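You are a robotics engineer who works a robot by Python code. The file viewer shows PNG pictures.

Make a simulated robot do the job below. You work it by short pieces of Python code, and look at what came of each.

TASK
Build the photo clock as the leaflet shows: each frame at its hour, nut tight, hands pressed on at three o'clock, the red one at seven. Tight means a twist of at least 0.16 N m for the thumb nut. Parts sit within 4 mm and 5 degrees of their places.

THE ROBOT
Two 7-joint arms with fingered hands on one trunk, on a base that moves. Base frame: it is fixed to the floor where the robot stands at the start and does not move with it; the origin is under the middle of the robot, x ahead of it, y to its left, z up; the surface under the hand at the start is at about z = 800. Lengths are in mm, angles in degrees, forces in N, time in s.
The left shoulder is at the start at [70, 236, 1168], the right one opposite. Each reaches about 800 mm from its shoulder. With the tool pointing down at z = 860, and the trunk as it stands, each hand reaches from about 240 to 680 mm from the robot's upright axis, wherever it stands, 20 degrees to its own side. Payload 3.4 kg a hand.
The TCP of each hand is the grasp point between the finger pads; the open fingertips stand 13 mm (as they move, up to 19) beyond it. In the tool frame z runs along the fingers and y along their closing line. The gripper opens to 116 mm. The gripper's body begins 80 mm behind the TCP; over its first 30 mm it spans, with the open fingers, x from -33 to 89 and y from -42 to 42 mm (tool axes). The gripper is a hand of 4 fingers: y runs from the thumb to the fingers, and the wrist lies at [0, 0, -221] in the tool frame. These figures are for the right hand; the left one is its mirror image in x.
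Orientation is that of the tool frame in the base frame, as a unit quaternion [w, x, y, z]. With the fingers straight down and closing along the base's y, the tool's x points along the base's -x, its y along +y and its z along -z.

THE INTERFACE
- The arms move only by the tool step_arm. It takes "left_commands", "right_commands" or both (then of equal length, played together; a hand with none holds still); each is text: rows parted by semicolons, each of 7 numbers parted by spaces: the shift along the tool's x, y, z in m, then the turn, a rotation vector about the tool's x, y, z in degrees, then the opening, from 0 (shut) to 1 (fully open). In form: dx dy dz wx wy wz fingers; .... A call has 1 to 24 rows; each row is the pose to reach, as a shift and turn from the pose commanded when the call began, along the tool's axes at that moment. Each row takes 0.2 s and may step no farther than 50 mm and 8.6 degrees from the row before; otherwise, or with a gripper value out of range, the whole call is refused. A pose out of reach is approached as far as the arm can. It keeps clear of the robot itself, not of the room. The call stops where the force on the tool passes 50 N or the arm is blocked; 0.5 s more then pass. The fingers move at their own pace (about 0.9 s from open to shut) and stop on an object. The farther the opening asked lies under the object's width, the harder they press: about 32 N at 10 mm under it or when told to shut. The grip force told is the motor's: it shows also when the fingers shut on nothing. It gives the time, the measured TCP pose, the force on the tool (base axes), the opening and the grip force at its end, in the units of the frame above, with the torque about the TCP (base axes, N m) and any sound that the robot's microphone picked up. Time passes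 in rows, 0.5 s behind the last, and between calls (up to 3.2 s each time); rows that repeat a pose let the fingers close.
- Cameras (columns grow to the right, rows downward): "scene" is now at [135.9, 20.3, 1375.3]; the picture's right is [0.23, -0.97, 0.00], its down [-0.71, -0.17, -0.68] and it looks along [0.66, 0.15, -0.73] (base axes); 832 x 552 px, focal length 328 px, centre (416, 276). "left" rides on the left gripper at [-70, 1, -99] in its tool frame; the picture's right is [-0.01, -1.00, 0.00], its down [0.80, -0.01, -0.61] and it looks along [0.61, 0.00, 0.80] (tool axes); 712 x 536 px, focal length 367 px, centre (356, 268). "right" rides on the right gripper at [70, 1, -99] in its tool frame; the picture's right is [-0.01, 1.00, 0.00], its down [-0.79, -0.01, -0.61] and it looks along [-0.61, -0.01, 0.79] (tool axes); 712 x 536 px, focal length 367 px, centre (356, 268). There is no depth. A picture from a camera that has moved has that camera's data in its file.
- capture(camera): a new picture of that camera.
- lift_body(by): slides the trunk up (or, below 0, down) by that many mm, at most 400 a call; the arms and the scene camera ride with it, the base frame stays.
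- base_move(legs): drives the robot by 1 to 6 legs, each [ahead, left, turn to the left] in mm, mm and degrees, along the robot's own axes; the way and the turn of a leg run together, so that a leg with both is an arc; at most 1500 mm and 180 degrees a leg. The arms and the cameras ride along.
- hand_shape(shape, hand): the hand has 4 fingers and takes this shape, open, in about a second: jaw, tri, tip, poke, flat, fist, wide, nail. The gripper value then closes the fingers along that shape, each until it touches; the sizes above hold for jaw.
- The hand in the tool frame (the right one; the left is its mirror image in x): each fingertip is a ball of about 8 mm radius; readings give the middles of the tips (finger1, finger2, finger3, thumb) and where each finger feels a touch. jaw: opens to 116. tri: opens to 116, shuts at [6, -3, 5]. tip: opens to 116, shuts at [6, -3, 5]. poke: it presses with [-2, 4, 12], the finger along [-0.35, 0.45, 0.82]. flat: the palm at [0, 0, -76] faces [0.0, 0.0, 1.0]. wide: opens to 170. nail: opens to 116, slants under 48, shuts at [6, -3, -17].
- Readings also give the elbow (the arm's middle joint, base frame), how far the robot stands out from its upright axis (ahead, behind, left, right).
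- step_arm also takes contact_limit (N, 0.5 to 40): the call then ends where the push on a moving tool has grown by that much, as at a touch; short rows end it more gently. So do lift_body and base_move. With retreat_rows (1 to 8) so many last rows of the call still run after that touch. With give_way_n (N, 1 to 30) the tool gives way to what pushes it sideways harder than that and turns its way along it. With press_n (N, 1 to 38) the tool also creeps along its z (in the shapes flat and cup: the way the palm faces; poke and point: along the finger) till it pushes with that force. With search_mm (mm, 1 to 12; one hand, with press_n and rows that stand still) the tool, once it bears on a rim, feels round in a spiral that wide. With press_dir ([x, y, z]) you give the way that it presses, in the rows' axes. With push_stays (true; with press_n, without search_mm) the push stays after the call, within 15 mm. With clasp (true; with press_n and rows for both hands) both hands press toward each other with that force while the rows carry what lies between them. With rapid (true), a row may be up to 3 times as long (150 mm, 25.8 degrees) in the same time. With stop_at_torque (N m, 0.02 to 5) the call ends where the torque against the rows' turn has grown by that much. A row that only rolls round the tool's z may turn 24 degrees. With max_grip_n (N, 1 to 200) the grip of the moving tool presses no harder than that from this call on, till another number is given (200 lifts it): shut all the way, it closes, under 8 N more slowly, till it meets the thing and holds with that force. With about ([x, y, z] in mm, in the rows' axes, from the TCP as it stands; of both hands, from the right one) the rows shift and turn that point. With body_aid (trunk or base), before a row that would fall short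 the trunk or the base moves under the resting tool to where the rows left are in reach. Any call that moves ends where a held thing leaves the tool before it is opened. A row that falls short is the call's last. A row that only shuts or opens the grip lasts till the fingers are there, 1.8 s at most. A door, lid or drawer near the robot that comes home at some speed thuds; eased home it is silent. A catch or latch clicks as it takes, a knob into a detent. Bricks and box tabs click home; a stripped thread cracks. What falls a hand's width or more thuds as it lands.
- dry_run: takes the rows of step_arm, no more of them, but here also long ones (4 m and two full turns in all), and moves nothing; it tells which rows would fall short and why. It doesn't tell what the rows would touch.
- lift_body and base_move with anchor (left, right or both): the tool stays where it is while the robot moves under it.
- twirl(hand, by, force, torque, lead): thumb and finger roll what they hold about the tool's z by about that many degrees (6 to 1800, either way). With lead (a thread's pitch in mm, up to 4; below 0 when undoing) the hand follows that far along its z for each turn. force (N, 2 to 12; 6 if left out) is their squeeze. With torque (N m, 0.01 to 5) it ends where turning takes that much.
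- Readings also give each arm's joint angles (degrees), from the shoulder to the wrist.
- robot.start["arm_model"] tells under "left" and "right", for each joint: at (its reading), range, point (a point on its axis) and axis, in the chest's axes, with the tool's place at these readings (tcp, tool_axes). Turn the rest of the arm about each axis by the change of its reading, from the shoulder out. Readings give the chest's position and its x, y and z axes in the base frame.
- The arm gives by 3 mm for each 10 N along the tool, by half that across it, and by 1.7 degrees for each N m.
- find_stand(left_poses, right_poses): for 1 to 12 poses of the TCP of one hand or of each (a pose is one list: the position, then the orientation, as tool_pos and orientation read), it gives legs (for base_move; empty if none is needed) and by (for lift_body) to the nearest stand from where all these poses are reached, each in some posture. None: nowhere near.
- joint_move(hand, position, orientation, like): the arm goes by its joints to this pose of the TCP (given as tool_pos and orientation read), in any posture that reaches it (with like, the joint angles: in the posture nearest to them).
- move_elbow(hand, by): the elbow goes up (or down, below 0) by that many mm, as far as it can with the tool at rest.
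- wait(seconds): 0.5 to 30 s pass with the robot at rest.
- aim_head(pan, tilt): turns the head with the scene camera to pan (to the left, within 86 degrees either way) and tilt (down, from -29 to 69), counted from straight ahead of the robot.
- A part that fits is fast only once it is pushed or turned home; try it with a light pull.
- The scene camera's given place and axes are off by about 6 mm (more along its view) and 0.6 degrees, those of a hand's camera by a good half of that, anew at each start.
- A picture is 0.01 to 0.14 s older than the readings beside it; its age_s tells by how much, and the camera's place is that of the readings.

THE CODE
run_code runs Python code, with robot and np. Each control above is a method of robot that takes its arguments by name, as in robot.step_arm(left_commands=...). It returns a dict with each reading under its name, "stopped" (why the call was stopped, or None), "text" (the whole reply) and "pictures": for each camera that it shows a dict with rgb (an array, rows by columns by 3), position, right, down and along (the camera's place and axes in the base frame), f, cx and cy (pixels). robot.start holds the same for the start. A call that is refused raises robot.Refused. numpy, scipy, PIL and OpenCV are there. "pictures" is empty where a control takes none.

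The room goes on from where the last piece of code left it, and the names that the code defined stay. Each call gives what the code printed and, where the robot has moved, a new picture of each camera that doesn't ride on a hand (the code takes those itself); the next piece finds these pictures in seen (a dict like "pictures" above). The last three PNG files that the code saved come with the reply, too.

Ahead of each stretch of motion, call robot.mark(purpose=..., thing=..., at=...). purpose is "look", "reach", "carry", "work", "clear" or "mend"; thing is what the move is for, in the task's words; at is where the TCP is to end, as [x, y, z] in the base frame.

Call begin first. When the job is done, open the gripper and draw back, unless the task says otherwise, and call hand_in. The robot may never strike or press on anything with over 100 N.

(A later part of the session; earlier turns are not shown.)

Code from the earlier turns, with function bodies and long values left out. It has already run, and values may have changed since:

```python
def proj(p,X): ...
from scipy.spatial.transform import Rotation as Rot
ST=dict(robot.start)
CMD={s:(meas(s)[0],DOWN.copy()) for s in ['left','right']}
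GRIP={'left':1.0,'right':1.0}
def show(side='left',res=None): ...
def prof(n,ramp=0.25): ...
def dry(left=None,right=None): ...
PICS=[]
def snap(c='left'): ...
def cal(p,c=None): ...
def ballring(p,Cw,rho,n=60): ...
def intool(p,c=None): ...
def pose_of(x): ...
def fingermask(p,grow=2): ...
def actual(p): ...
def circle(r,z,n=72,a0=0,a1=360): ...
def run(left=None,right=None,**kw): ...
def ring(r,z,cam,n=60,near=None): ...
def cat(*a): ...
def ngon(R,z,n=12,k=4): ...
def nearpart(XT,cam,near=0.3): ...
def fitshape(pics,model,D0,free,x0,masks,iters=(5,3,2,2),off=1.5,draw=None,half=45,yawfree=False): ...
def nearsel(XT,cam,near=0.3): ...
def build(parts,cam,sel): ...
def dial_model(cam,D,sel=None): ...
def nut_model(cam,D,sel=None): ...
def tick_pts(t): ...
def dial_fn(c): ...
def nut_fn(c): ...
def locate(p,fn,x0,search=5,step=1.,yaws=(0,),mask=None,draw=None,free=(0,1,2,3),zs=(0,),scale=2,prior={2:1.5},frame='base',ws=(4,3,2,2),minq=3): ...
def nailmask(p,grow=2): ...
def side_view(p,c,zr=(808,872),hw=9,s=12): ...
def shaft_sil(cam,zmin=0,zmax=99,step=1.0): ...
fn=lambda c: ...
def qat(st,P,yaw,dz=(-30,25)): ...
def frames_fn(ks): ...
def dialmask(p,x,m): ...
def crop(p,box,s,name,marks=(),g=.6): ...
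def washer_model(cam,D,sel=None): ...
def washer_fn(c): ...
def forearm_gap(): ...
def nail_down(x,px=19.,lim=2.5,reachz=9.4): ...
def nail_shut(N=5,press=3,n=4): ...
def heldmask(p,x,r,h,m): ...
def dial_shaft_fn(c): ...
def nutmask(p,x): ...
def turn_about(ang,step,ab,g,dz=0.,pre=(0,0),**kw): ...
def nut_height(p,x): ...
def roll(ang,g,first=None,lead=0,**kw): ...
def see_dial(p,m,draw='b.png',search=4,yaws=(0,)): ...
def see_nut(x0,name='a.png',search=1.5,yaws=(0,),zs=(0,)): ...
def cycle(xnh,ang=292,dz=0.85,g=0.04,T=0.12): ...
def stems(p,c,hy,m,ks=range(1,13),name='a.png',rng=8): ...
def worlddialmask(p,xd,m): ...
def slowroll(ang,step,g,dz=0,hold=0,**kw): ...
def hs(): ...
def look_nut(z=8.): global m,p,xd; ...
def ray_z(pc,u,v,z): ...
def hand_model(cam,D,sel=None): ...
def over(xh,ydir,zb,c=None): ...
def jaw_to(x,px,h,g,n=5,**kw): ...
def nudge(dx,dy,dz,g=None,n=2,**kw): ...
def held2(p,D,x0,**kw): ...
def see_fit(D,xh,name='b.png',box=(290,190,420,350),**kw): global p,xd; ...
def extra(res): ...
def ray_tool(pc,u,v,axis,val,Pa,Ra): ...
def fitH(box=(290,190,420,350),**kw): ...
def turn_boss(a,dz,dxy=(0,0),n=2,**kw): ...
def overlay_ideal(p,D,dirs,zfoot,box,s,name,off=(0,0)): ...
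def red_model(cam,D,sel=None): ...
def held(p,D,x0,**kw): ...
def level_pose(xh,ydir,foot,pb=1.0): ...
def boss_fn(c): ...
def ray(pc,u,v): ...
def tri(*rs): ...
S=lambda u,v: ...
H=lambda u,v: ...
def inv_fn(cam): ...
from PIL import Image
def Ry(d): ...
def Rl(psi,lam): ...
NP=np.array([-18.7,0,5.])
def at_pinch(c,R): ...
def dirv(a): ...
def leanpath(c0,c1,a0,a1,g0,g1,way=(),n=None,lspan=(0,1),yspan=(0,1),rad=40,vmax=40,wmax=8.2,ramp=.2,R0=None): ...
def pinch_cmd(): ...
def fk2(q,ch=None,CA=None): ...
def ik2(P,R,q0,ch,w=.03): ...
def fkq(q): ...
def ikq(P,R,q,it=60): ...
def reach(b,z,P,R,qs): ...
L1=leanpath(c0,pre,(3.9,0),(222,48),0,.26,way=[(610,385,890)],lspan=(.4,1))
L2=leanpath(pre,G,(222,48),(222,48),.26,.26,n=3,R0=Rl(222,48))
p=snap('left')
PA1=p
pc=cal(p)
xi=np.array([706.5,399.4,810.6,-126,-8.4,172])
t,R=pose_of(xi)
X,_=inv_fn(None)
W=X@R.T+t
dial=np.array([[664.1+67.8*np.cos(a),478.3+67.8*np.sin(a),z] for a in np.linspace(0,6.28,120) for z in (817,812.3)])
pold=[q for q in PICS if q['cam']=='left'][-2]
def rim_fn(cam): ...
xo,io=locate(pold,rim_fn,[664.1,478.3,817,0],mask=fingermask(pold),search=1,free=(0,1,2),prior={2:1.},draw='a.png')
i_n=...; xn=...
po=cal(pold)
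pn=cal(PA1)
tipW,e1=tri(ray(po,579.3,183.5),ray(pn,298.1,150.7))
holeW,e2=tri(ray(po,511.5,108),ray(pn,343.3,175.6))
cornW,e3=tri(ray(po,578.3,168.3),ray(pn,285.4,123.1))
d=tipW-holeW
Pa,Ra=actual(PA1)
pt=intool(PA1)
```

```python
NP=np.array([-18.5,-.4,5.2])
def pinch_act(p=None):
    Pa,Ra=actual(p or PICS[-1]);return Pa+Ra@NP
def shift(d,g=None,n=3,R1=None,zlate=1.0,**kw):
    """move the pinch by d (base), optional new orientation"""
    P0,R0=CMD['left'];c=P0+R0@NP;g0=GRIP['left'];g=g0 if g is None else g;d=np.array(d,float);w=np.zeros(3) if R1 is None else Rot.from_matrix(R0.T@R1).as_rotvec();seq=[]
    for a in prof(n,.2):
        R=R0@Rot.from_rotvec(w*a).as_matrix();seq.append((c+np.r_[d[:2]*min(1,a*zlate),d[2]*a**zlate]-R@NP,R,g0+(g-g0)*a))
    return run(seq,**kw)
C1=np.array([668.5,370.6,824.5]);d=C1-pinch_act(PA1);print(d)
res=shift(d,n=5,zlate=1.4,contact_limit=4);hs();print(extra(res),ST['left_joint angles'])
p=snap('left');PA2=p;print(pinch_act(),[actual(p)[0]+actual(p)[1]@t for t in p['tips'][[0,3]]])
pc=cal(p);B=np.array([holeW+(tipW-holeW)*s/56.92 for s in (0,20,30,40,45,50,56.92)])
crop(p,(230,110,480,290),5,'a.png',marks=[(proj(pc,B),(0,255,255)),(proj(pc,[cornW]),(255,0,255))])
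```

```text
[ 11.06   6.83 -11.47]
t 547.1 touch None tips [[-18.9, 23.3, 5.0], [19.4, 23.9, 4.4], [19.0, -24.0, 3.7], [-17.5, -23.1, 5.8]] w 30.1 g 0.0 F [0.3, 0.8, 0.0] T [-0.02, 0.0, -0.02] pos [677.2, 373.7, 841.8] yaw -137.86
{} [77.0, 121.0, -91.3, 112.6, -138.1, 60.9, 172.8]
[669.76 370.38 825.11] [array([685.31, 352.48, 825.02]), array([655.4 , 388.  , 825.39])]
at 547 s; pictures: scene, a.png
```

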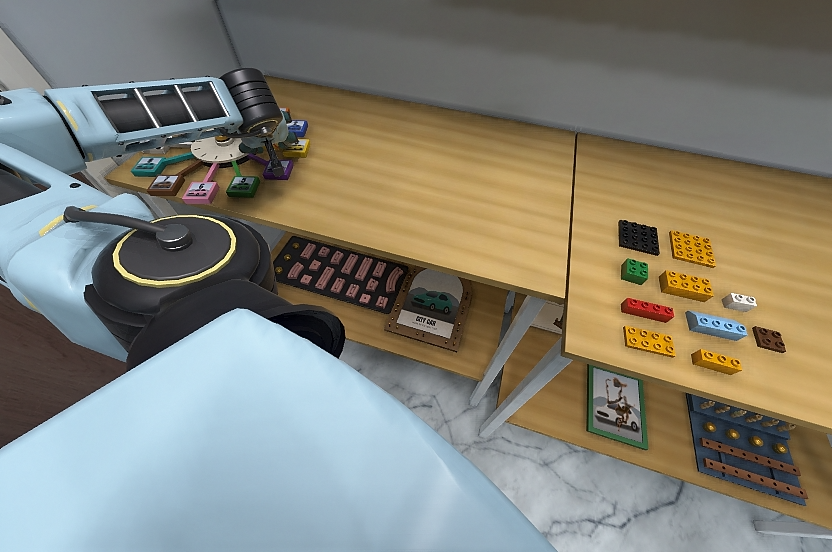

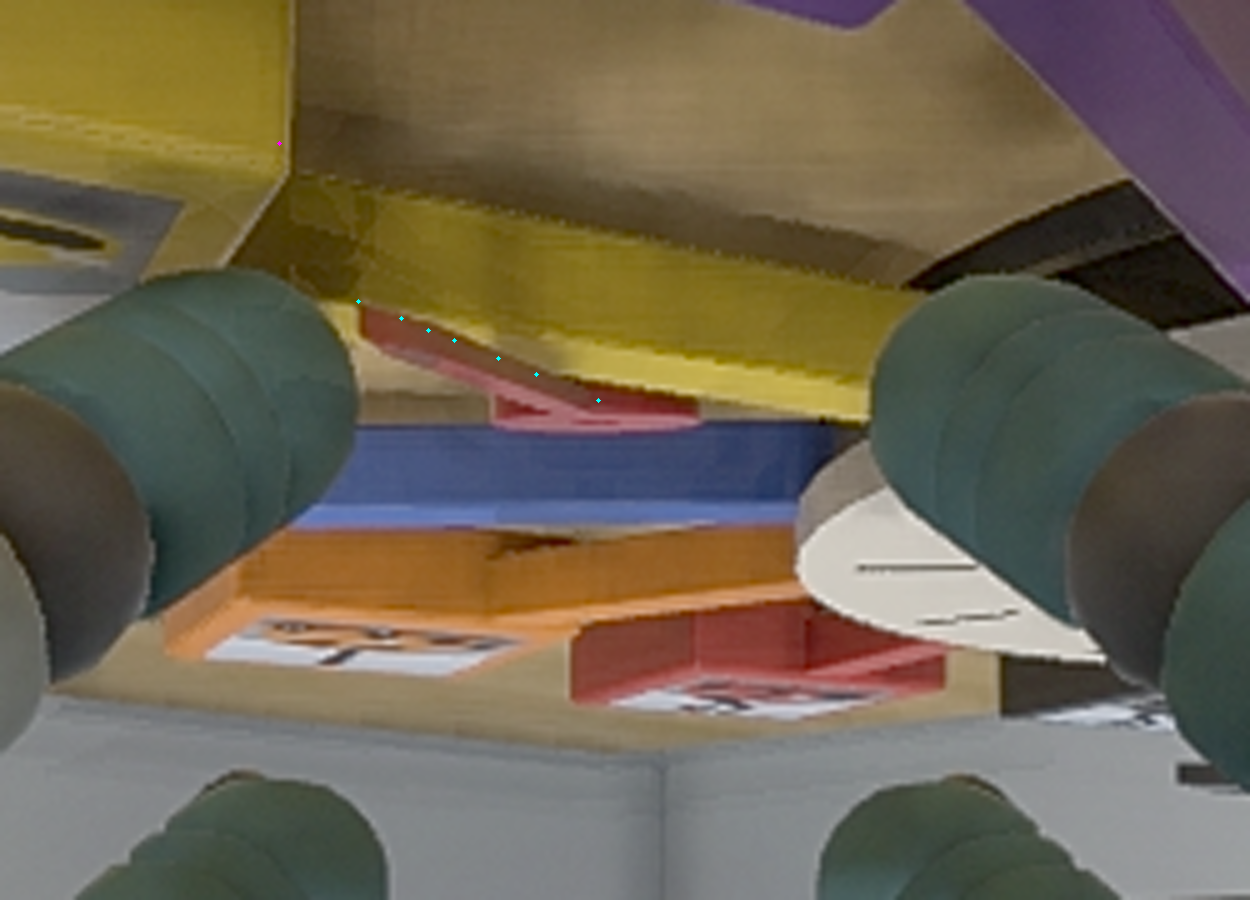

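```python
def tie(p,draw='b.png',x0=None):
    x,i=locate(p,rim_fn,xn[:4] if x0 is None else x0,mask=fingermask(p),search=2,free=(0,1,2),zs=(-2,-1,0,1,2,3),prior={2:3.},draw=draw,scale=4);print('dial',x[:3],i);return xn[:3]-x[:3]
o=tie(PA2);print(o,PA2.get('age_s'))
pc=cal(PA2);pc['position']=pc['position']+o
crop(PA2,(230,110,480,290),5,'a.png',marks=[(proj(pc,B),(0,255,255)),(proj(pc,[cornW]),(255,0,255))])
Pa,Ra=actual(PA2);print(pinch_act(PA2)+o,[Pa+o+Ra@t for t in PA2['tips'][[0,3]]])
```

```text
dial [660.96 476.85 819.62] (64, 0.59)
[-0.14  0.26 -1.71] 0.019
[669.62 370.64 823.4 ] [array([685.16, 352.74, 823.31]), array([655.26, 388.25, 823.67])]
at 547 s; pictures: b.png, a.png
```

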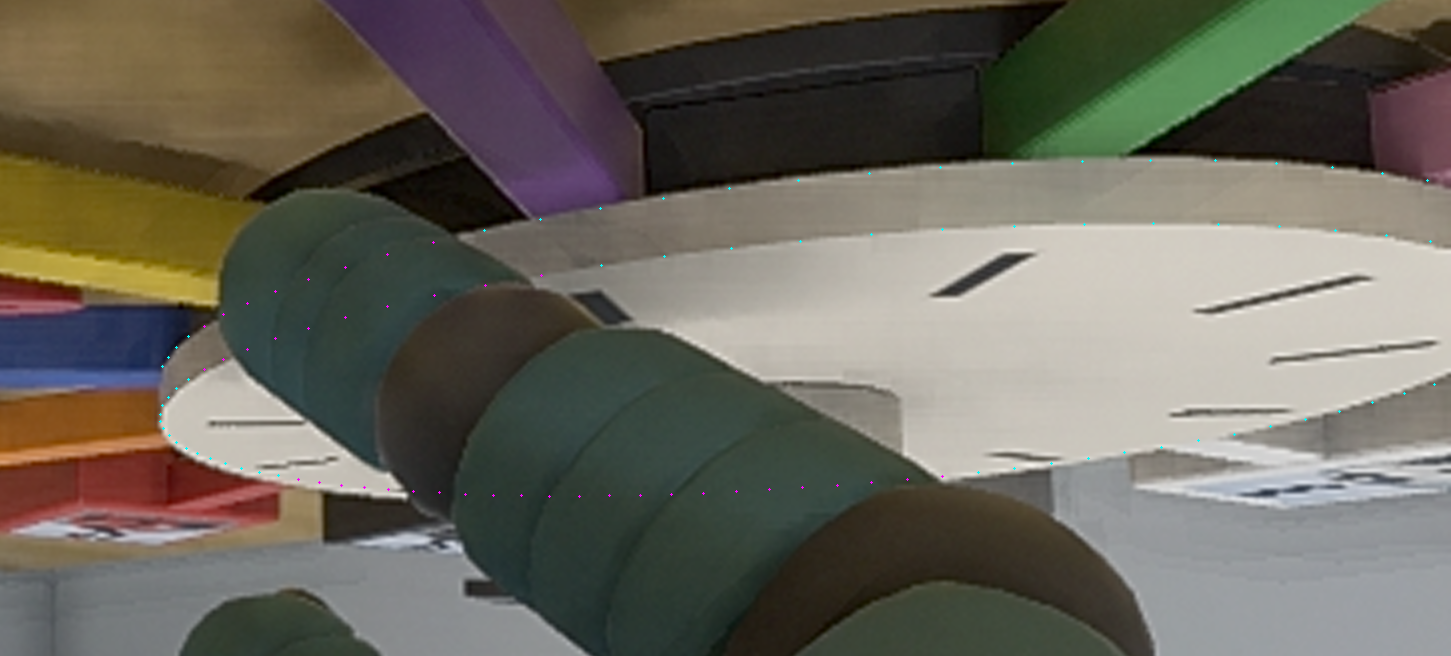

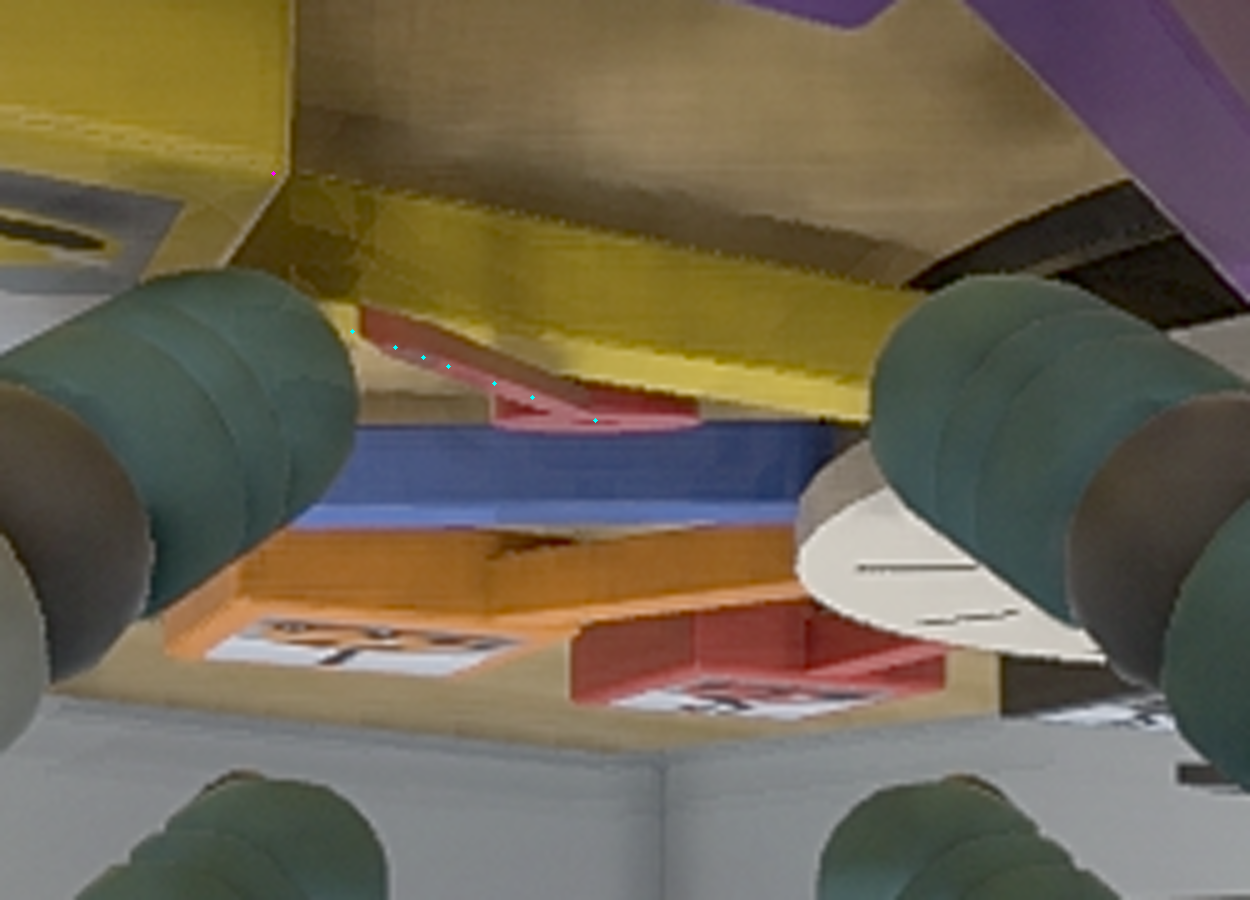

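```python
P0,R0=CMD['left']
seq=[(P0+[0,0,-z],R0,g) for z,g in ((.6,.23),(1.1,.20),(1.4,.17),(1.8,.14),(2.1,.11),(2.3,.085),(2.3,.07))]
res=run(seq,max_grip_n=2.0);hs();print(extra(res))
p=snap('left');PA3=p;o=tie(p);print(pinch_act(p)+o)
pt=intool(p)
crop(p,(270,130,440,250),7,'a.png',marks=[(proj(pt,[NP]),(0,255,255))]+[(ballring(pt,np.array(t),8,30),(0,255,255)) for t in p['tips'][[0,3]]])
```

```text
t 549.8 touch None tips [[-18.6, 9.8, 4.0], [19.5, 10.2, 4.5], [19.1, -11.3, 4.2], [-17.7, -10.5, 4.1]] w 9.5 g 0.1 F [0.6, -0.2, 0.0] T [-0.01, -0.01, 0.04] pos [677.1, 375.4, 838.2] yaw -137.86
{}
dial [661.23 474.16 818.78] (45, 0.44)
[669.02 372.51 821.04]
at 550 s; pictures: scene, b.png, a.png
```

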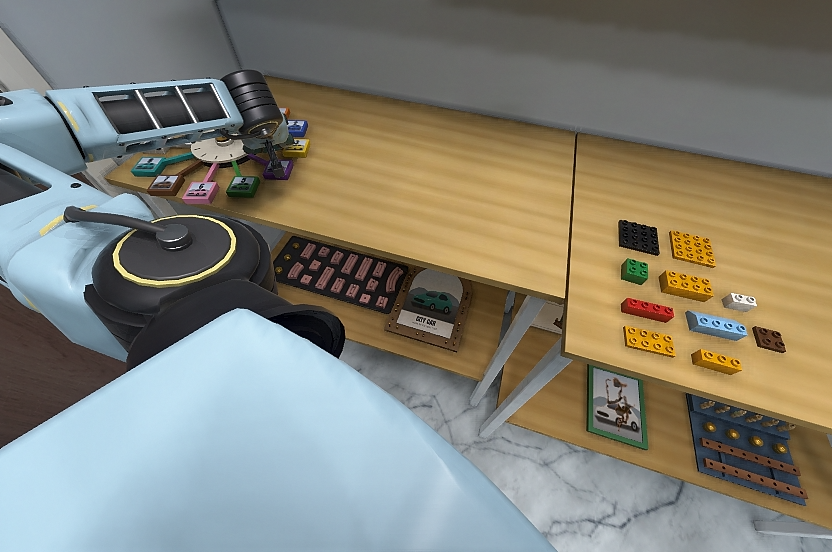

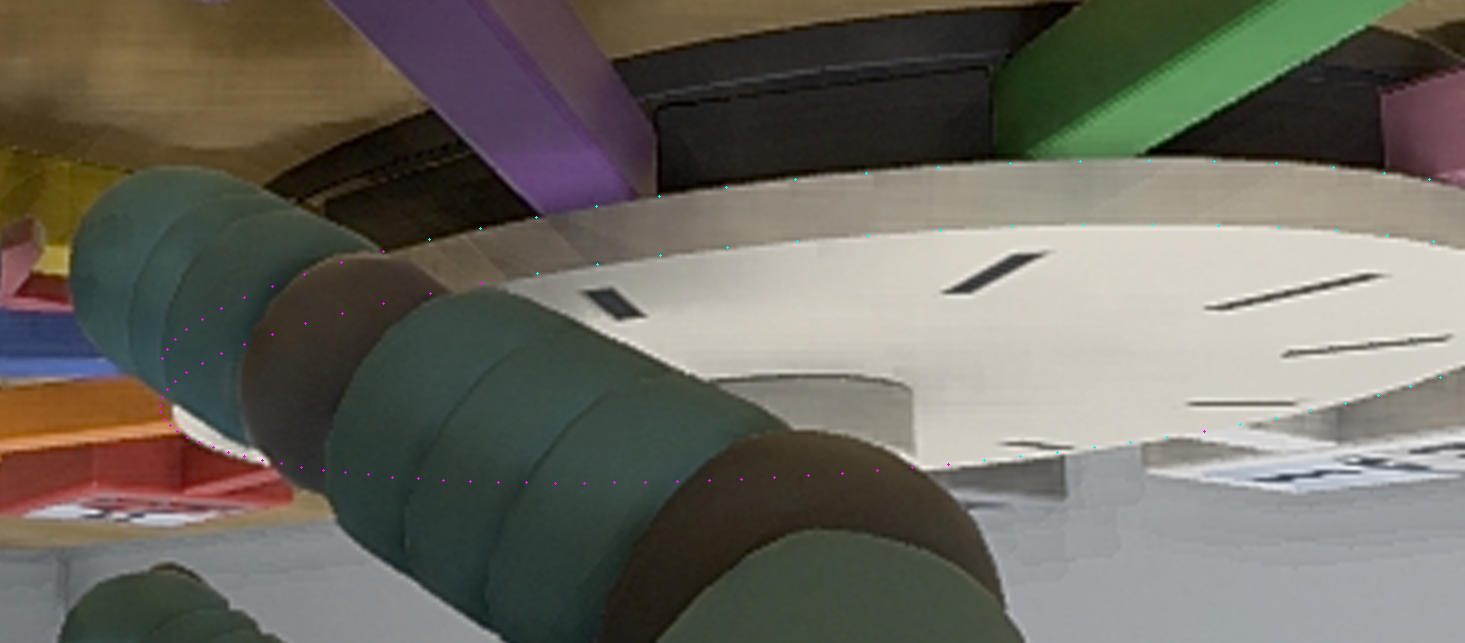

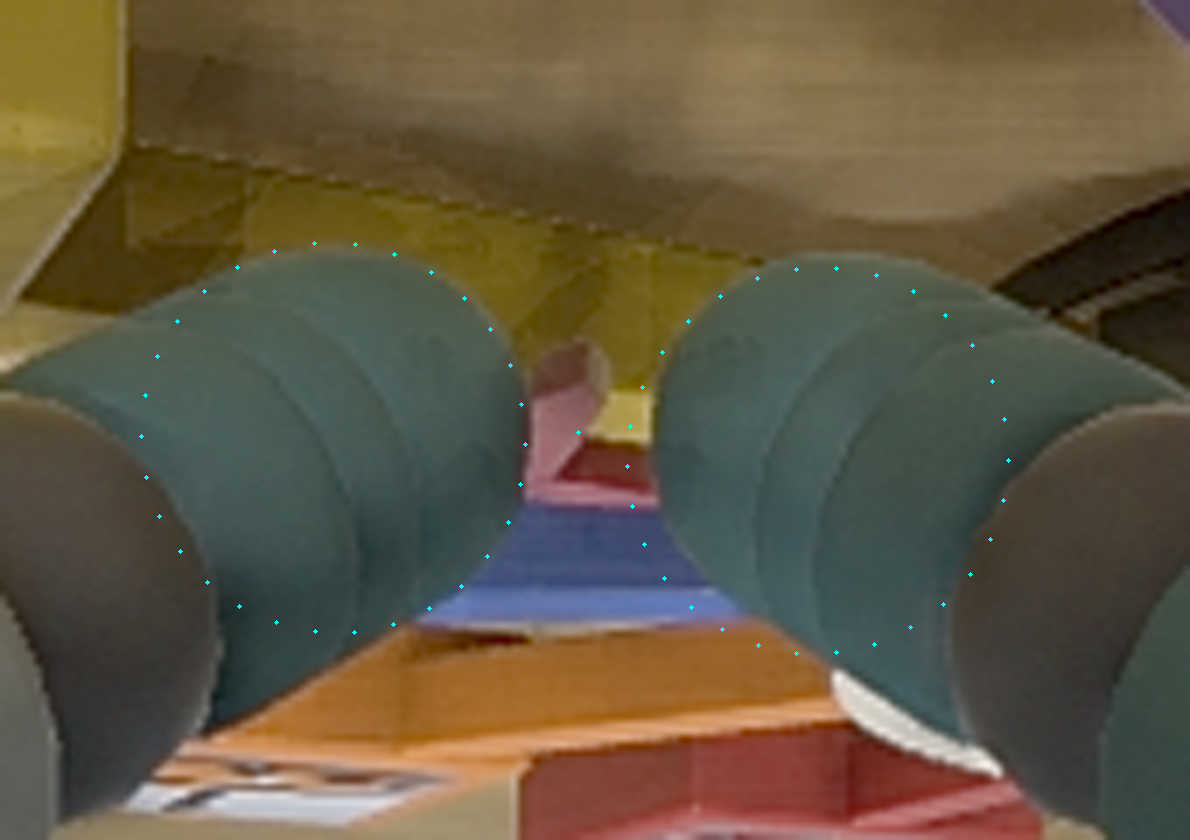

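```python
P0,R0=CMD['left']
res=run([(P0+[0,0,-.8],R0,.07),(P0+[0,0,-1.4],R0,.07),(P0+[0,0,-1.4],R0,.07),(P0+[0,0,-1.4],R0,0.)],max_grip_n=2.0);hs();print(extra(res))
p=snap('left');PA4=p
pt=intool(p)
crop(p,(270,130,440,250),7,'a.png',marks=[(proj(pt,[NP]),(0,255,255))])
```

```text
t 551.5 touch [[-19.2, 2.4, 5.6], None, None, [-19.5, -0.9, 4.5]] tips [[-18.9, 9.6, 4.4], [19.2, 7.1, 4.1], [19.1, -6.5, 3.3], [-18.1, -7.3, 4.2]] w 0.2 g 2.5 F [-0.6, -0.5, -0.3] T [0.02, -0.03, 0.0] pos [676.5, 374.1, 838.4] yaw -137.86
{'left_mean force': [0.12, 0.11, 0.11], 'right_mean force': [-0.16, 0.16, 0.14]}
at 552 s; pictures: scene, a.png
```

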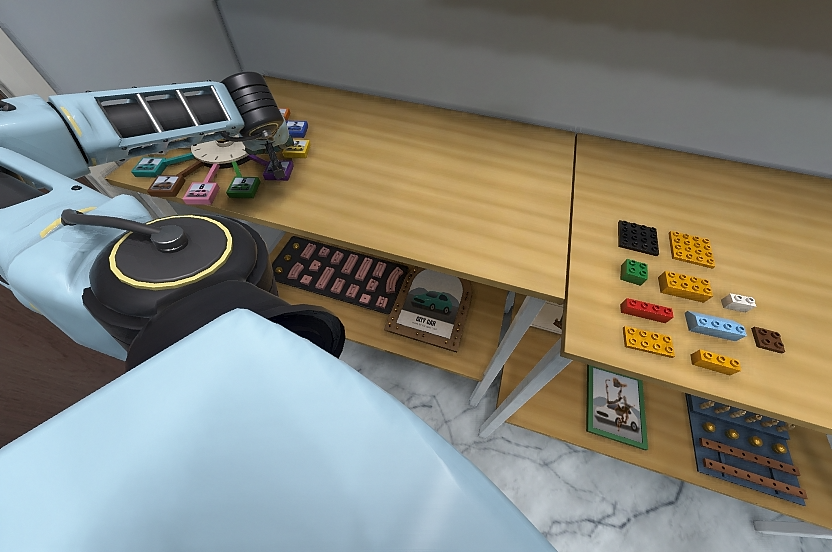

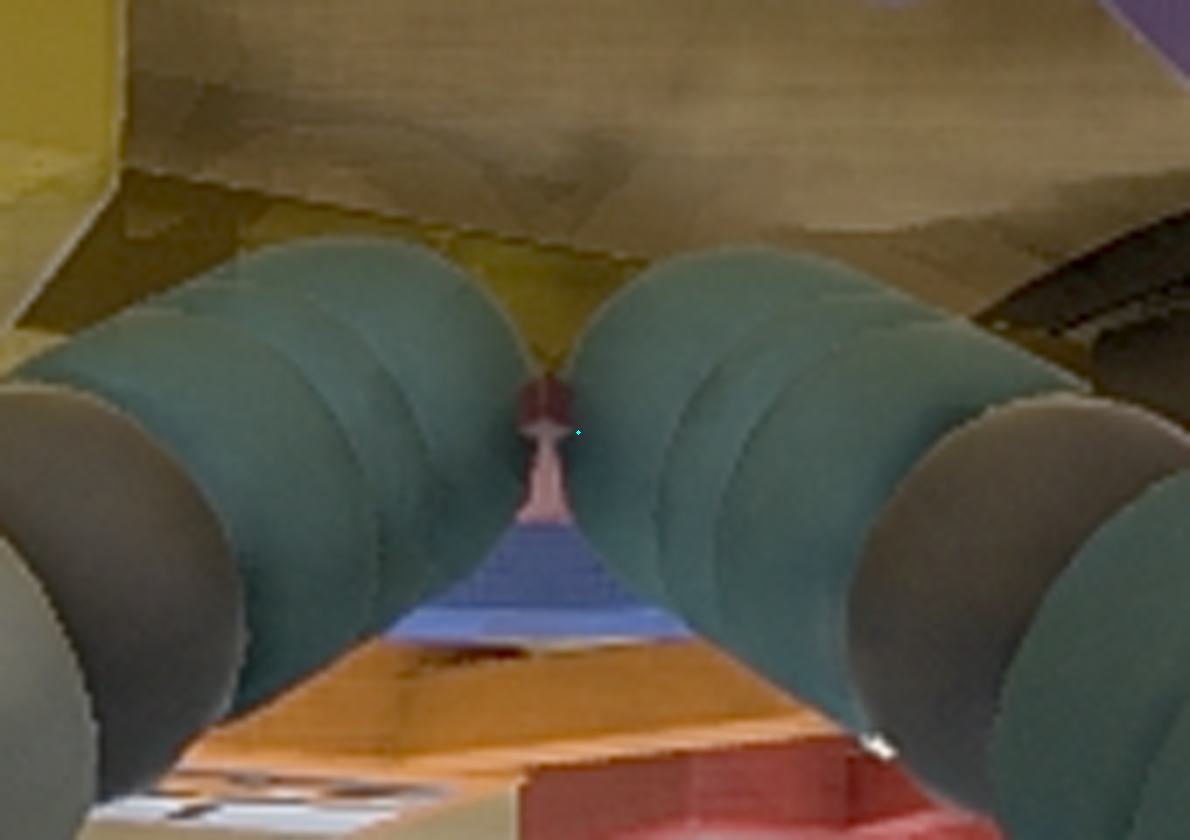

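```python
robot.mark(purpose='mend',thing='red hand',at=[677,374,864])
res=shift([0,0,26],n=6);hs();print(extra(res))
p=snap('left');PA5=p
crop(p,(230,70,480,290),5,'a.png')
ps=snap('scene');crop(ps,(200,90,360,200),7,'b.png',g=.8)
```

```text
t 553.1 touch [[-18.1, 2.4, 4.6], None, None, [-18.9, -0.9, 3.1]] tips [[-18.8, 9.0, 3.8], [19.2, 7.1, 4.1], [19.1, -6.5, 3.3], [-18.1, -7.3, 4.2]] w 0.4 g 1.9 F [0.2, -0.4, 0.9] T [0.0, -0.02, 0.02] pos [676.7, 375.3, 863.7] yaw -137.86
{}
at 553 s; pictures: scene, a.png, b.png
```

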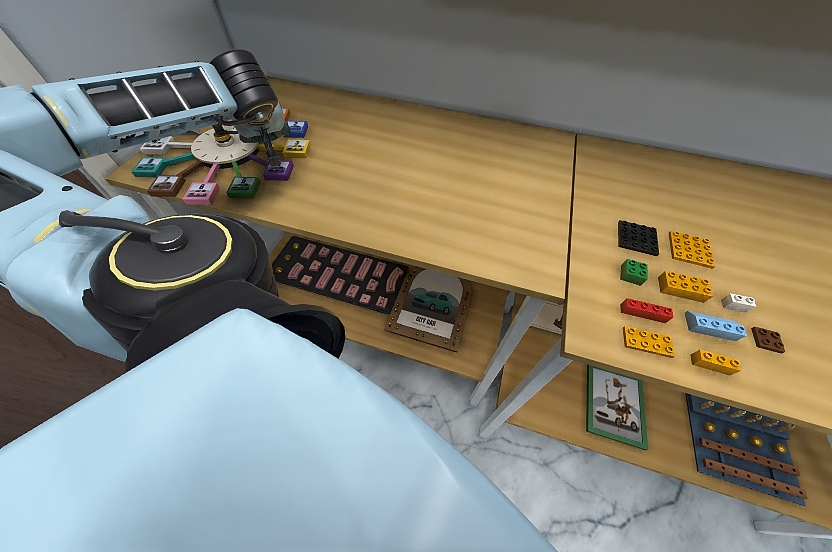

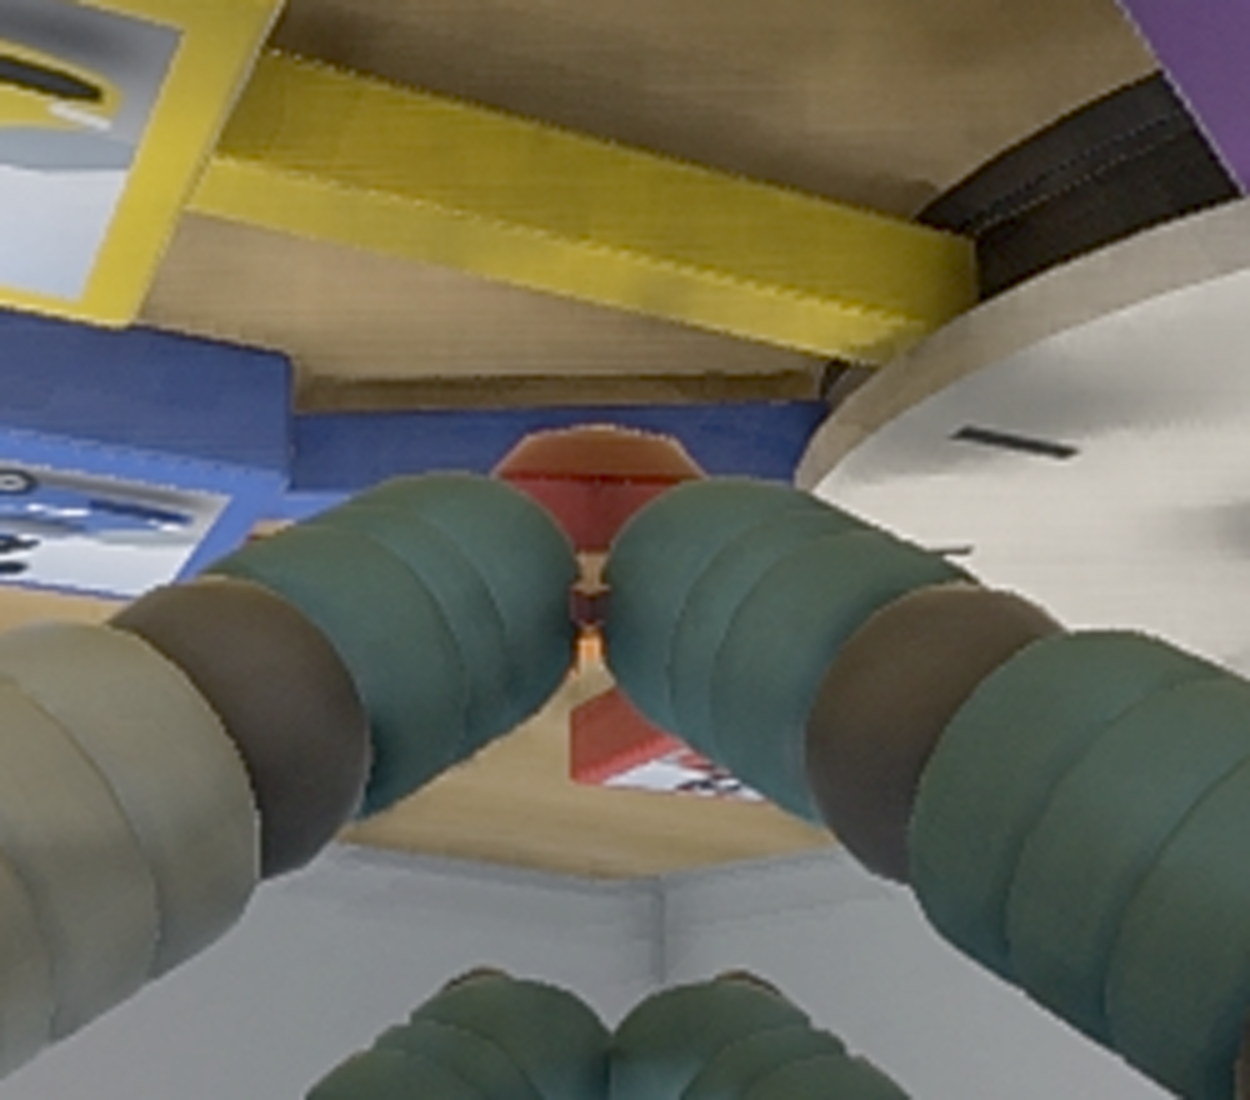

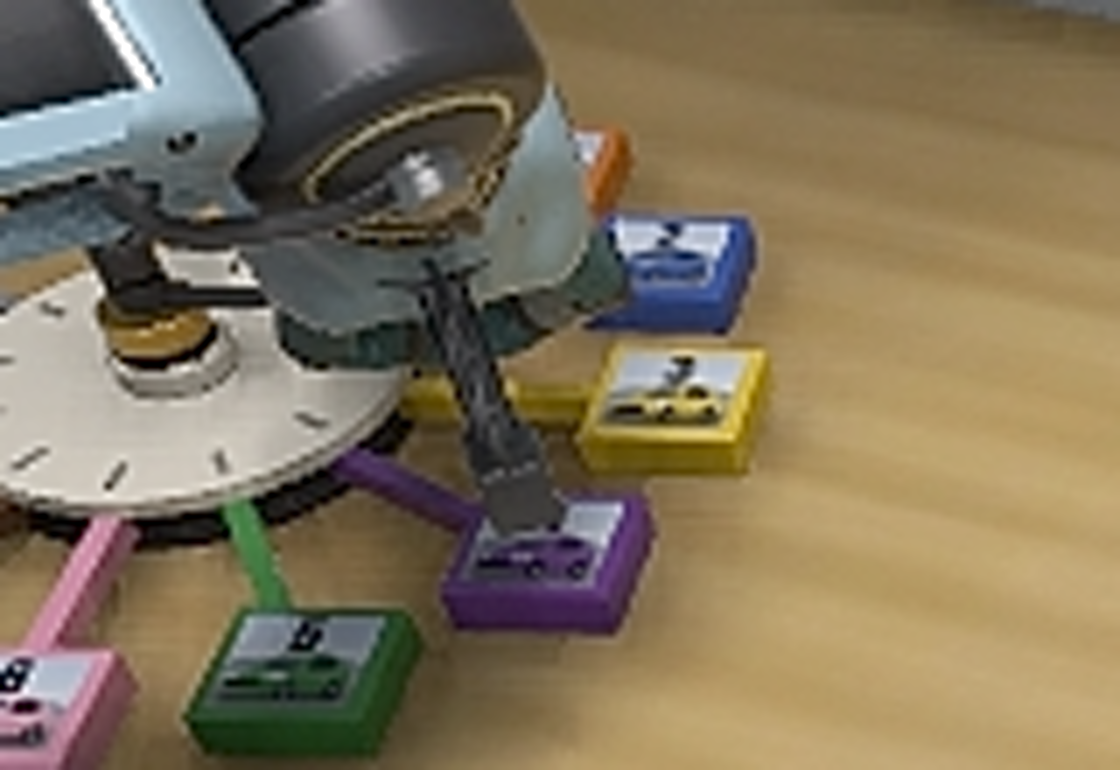

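```python
p=snap('left');PA6=p
crop(p,(280,110,420,240),8,'a.png')
print(p.get('age_s'))
pt=intool(p)
def link_pose(beta,s=46.,side=1):
    """part frame in the tool: link (pinch->cap) at beta from tool z toward the camera"""
    u=np.array([-np.sin(np.radians(beta)),0,np.cos(np.radians(beta))]);up=np.array([-np.cos(np.radians(beta)),0,-np.sin(np.radians(beta))])
    return NP+[0,1.1,-.9]+u*s-up*1.0,u,up
for b in (-32,-20,-10,0,15):
    f,u,up=link_pose(b);print(b,proj(pt,[f,f+up*11.5,f+up*8-u*8.72,f+u*8.72]).round(0).tolist())
```

```text
0.049
-32 [[351.0, 207.0], [351.0, 179.0], [351.0, 185.0], [351.0, 208.0]]
-20 [[351.0, 183.0], [351.0, 154.0], [351.0, 164.0], [351.0, 181.0]]
-10 [[351.0, 163.0], [351.0, 133.0], [351.0, 147.0], [351.0, 159.0]]
0 [[351.0, 143.0], [351.0, 112.0], [351.0, 129.0], [351.0, 136.0]]
15 [[351.0, 112.0], [351.0, 81.0], [350.0, 104.0], [351.0, 100.0]]
at 553 s; pictures: a.png
```

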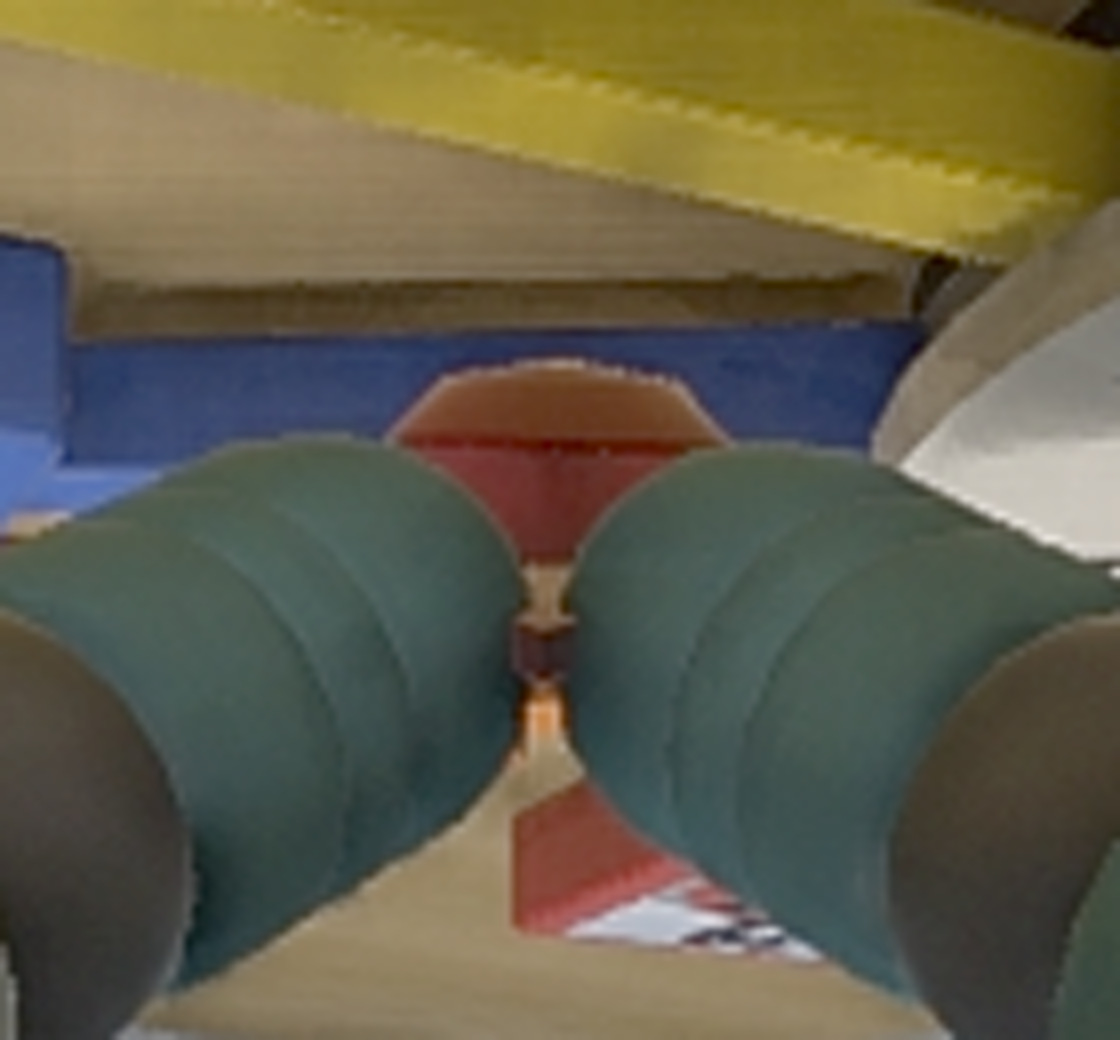

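```python
c0=pinch_cmd();print(c0)
F0=np.array([722,205,858.])
LF=leanpath(c0,F0,(222,48),(-12,-52),0,0,way=[(672,365,880),(700,270,882)],lspan=(.1,1),yspan=(.05,1))
print(len(LF));print(dry(LF))
def capW(P,R,beta,s=46.):
    f,u,up=link_pose(beta,s);return [P+R@(f+u*a+up*b) for a,b in ((8.7,0),(8.7,8),(0,12),(-8.7,8))]
for P,R,g in LF[::3]+LF[-1:]:
    W=np.array(capW(P,R,-20));W2=np.array(capW(P,R,0));print((P+R@NP).round(0),'cap',W.mean(0).round(0),'low %.0f %.0f'%(W[:,2].min(),W2[:,2].min()),'cam low %.0f'%(P+R@[-89,0,-80])[2])
```

```text
[669.82 368.01 847.34]
36
every row is in reach
left fingertips at the last pose, as now bent (base frame): [[723.0, 216.0, 858.0], [700.0, 219.0, 828.0], [697.0, 205.0, 828.0], [720.0, 201.0, 857.0]]
[670. 368. 849.] cap [702. 395. 826.] low 822 807 cam low 853
[671. 366. 859.] cap [706. 389. 836.] low 832 818 cam low 864
[674. 357. 873.] cap [712. 365. 845.] low 841 827 cam low 891
[679. 341. 879.] cap [711. 335. 845.] low 840 830 cam low 917
[684. 323. 881.] cap [706. 308. 841.] low 836 828 cam low 936
[690. 305. 881.] cap [700. 289. 838.] low 831 827 cam low 952
[695. 288. 881.] cap [697. 277. 834.] low 828 827 cam low 965
[700. 270. 878.] cap [699. 267. 831.] low 824 825 cam low 974
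[706. 253. 875.] cap [708. 258. 827.] low 821 824 cam low 979
[712. 236. 869.] cap [722. 245. 824.] low 816 822 cam low 978
[717. 220. 863.] cap [737. 226. 821.] low 812 821 cam low 974
[721. 208. 859.] cap [749. 206. 821.] low 811 823 cam low 968
[722. 205. 858.] cap [751. 200. 821.] low 812 824 cam low 966
at 553 s; pictures: scene
```

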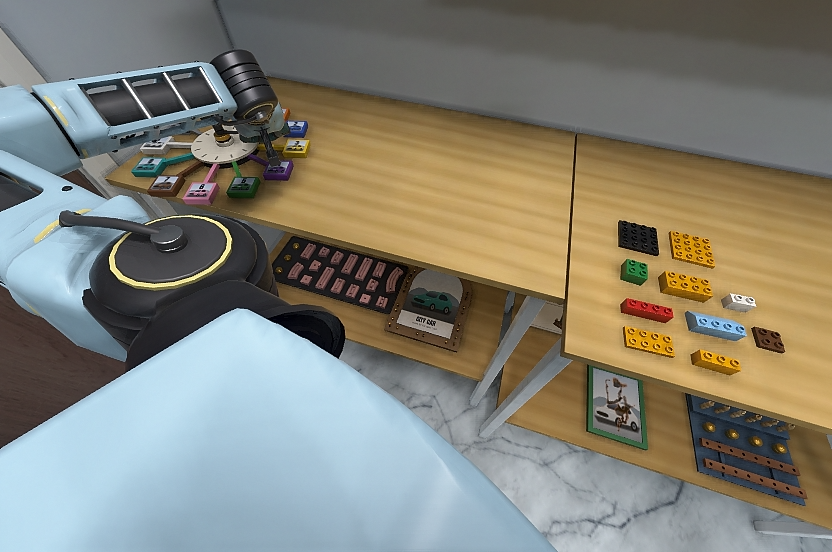

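```python
robot.mark(purpose='mend',thing='red hand',at=[round(float(v),1) for v in LF[-1][0]])
res=run(LF);hs();print(extra(res),ST['left_joint angles'],ST['left_elbow'])
p=snap('left');PB1=p
Image.fromarray(p['rgb']).resize((1068,804),Image.LANCZOS).save('a.png')
crop(p,(280,110,420,240),8,'b.png')
print(pinch_act(),pinch_cmd())
```

```text
t 561.8 touch [[-19.4, 2.9, 4.1], None, None, [-17.9, -1.1, 4.2]] tips [[-18.8, 9.0, 3.8], [19.2, 7.1, 4.1], [19.1, -6.5, 3.3], [-18.1, -7.3, 4.2]] w 0.4 g 2.2 F [0.4, -0.4, 0.2] T [-0.03, -0.01, 0.04] pos [706.5, 211.0, 844.9] yaw -11.58
{} [67.2, 122.9, -87.5, 118.4, -117.6, 20.8, -52.5] [266.5, 341.0, 1083.6]
[722.59 207.06 855.4 ] [722. 205. 858.]
at 562 s; pictures: scene, a.png, b.png
```

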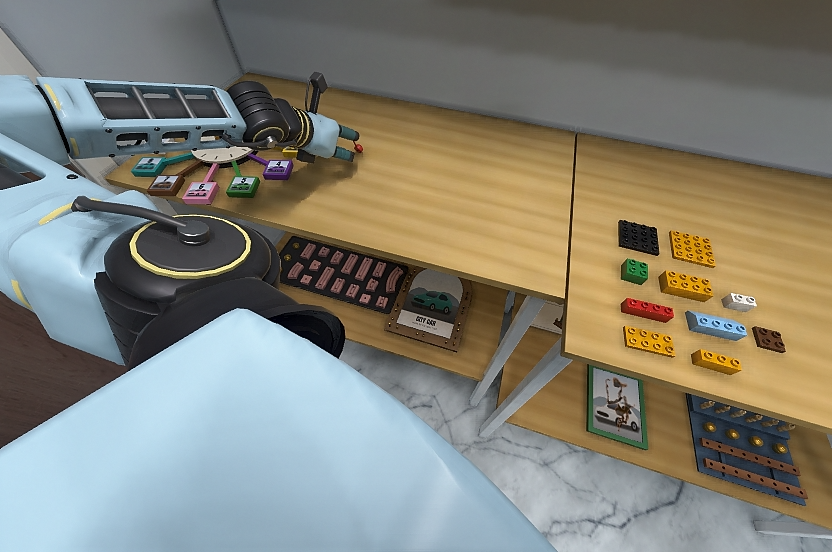

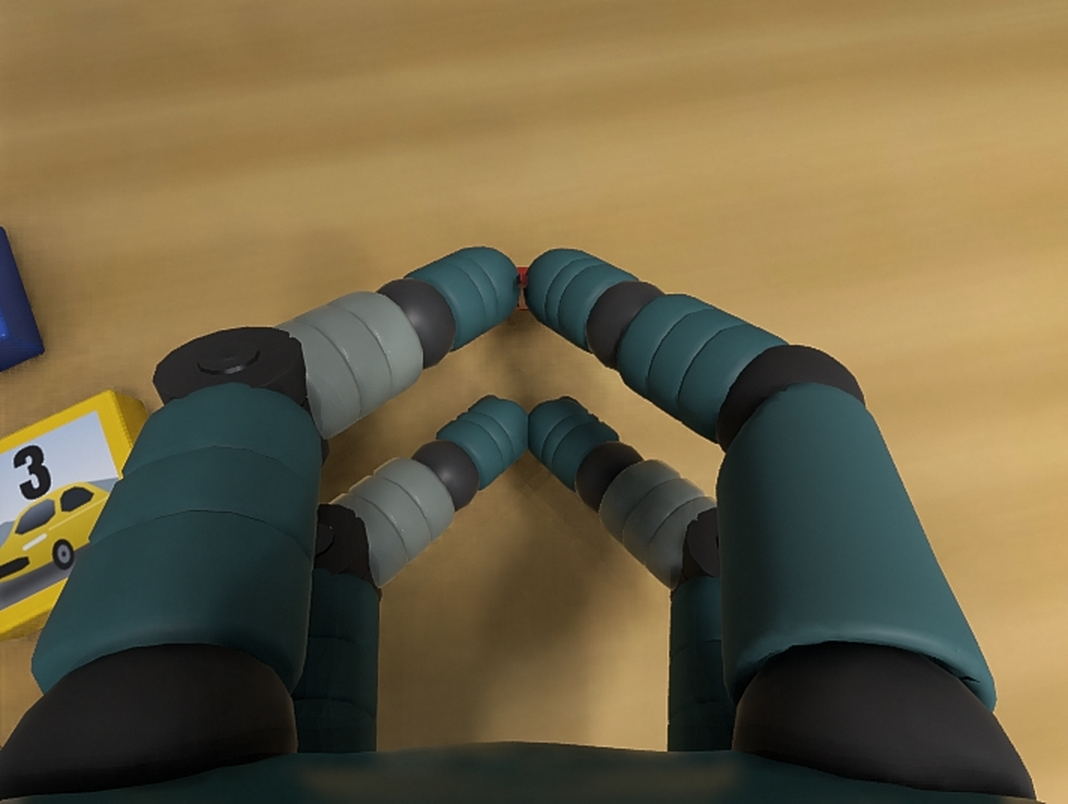

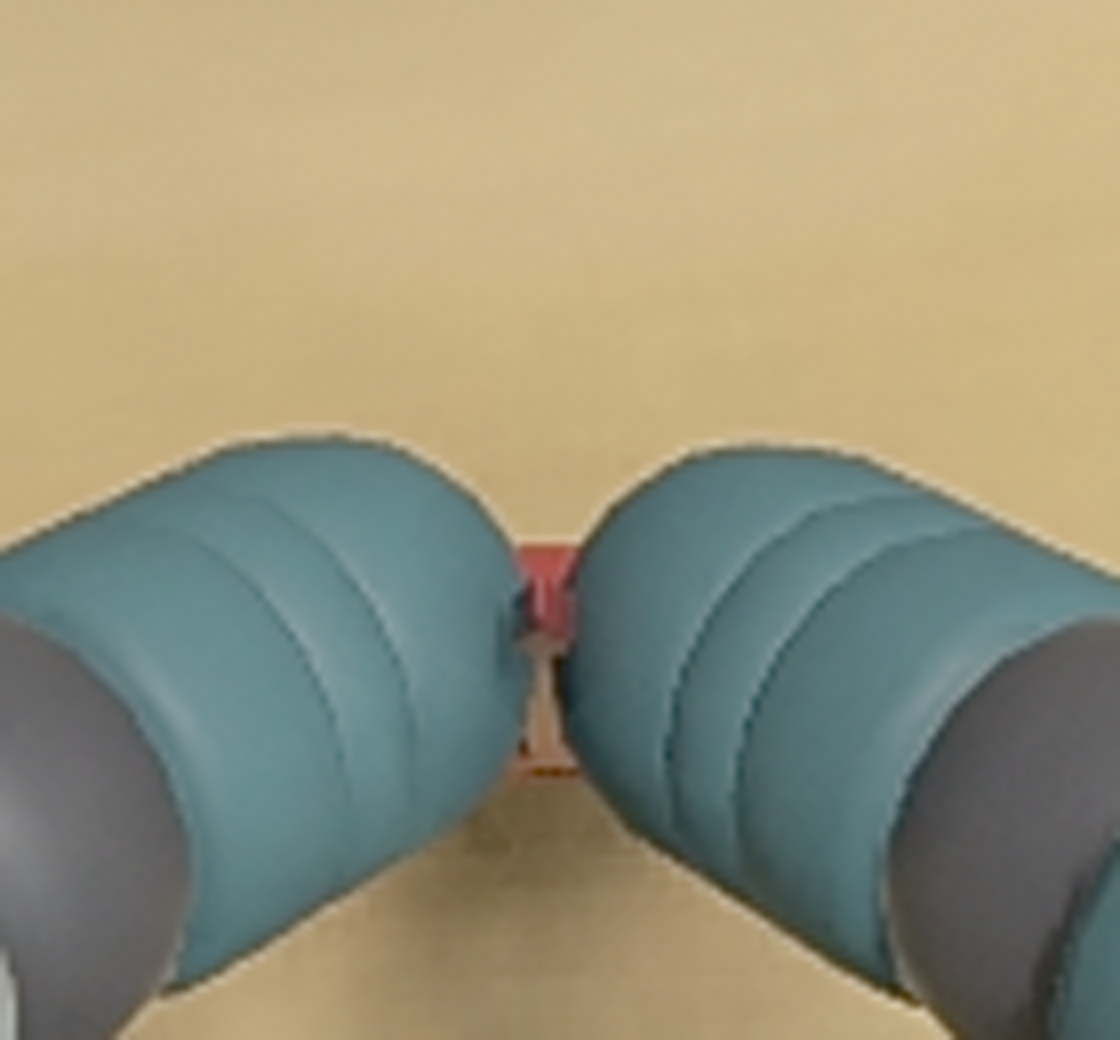

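```python
c0=pinch_cmd();zo=c0[2]-pinch_act()[2];h=dirv(-12);Lk=54.7
zs=[854.4,852.8,851,849,847,845,842.5,840,837.5,835,832.5,830,827.5,825.5,824,823.3]
ls=[52,52,52,52,52,50,46.5,42,37.5,32.5,27.5,22.5,17.5,13,9.5,8]
def back(z):
    if z>848: return (855.4-z)*2.6
    return 7.4*2.6+1.1*(np.sqrt(Lk**2-(z-800)**2)-np.sqrt(Lk**2-48**2))
LP=[]
for z,l in zip(zs,ls):
    R=Rl(-12,-l);c=c0-h*back(z);c[2]=z+zo;LP.append((at_pinch(c,R),R,0.))
print(dry(LP).split('\n')[0],LP[-1][0])
robot.mark(purpose='mend',thing='red hand',at=[round(float(v),1) for v in LP[-1][0]])
res=run(LP,contact_limit=4);hs();print(extra(res),ST['left_joint angles'])
p=snap('left');PB2=p
Image.fromarray(p['rgb']).resize((1068,804),Image.LANCZOS).save('a.png')
crop(p,(270,0,440,230),5,'b.png')
print(pinch_act(),pinch_cmd())
```

```text
every row is in reach [659.61 218.67 828.48]
t 565.5 touch None tips [[-18.7, 8.0, 3.6], [19.2, 7.1, 4.1], [19.1, -6.5, 3.3], [-18.3, -6.0, 4.5]] w 0.5 g 2.4 F [0.3, 0.6, 0.5] T [0.02, 0.03, 0.0] pos [658.7, 219.1, 827.2] yaw -11.96
{} [49.0, 108.8, -58.1, 99.8, -80.6, 72.6, -77.9]
[678.5  216.09 823.97] [678.16 214.32 825.9 ]
at 565 s; pictures: scene, a.png, b.png
```

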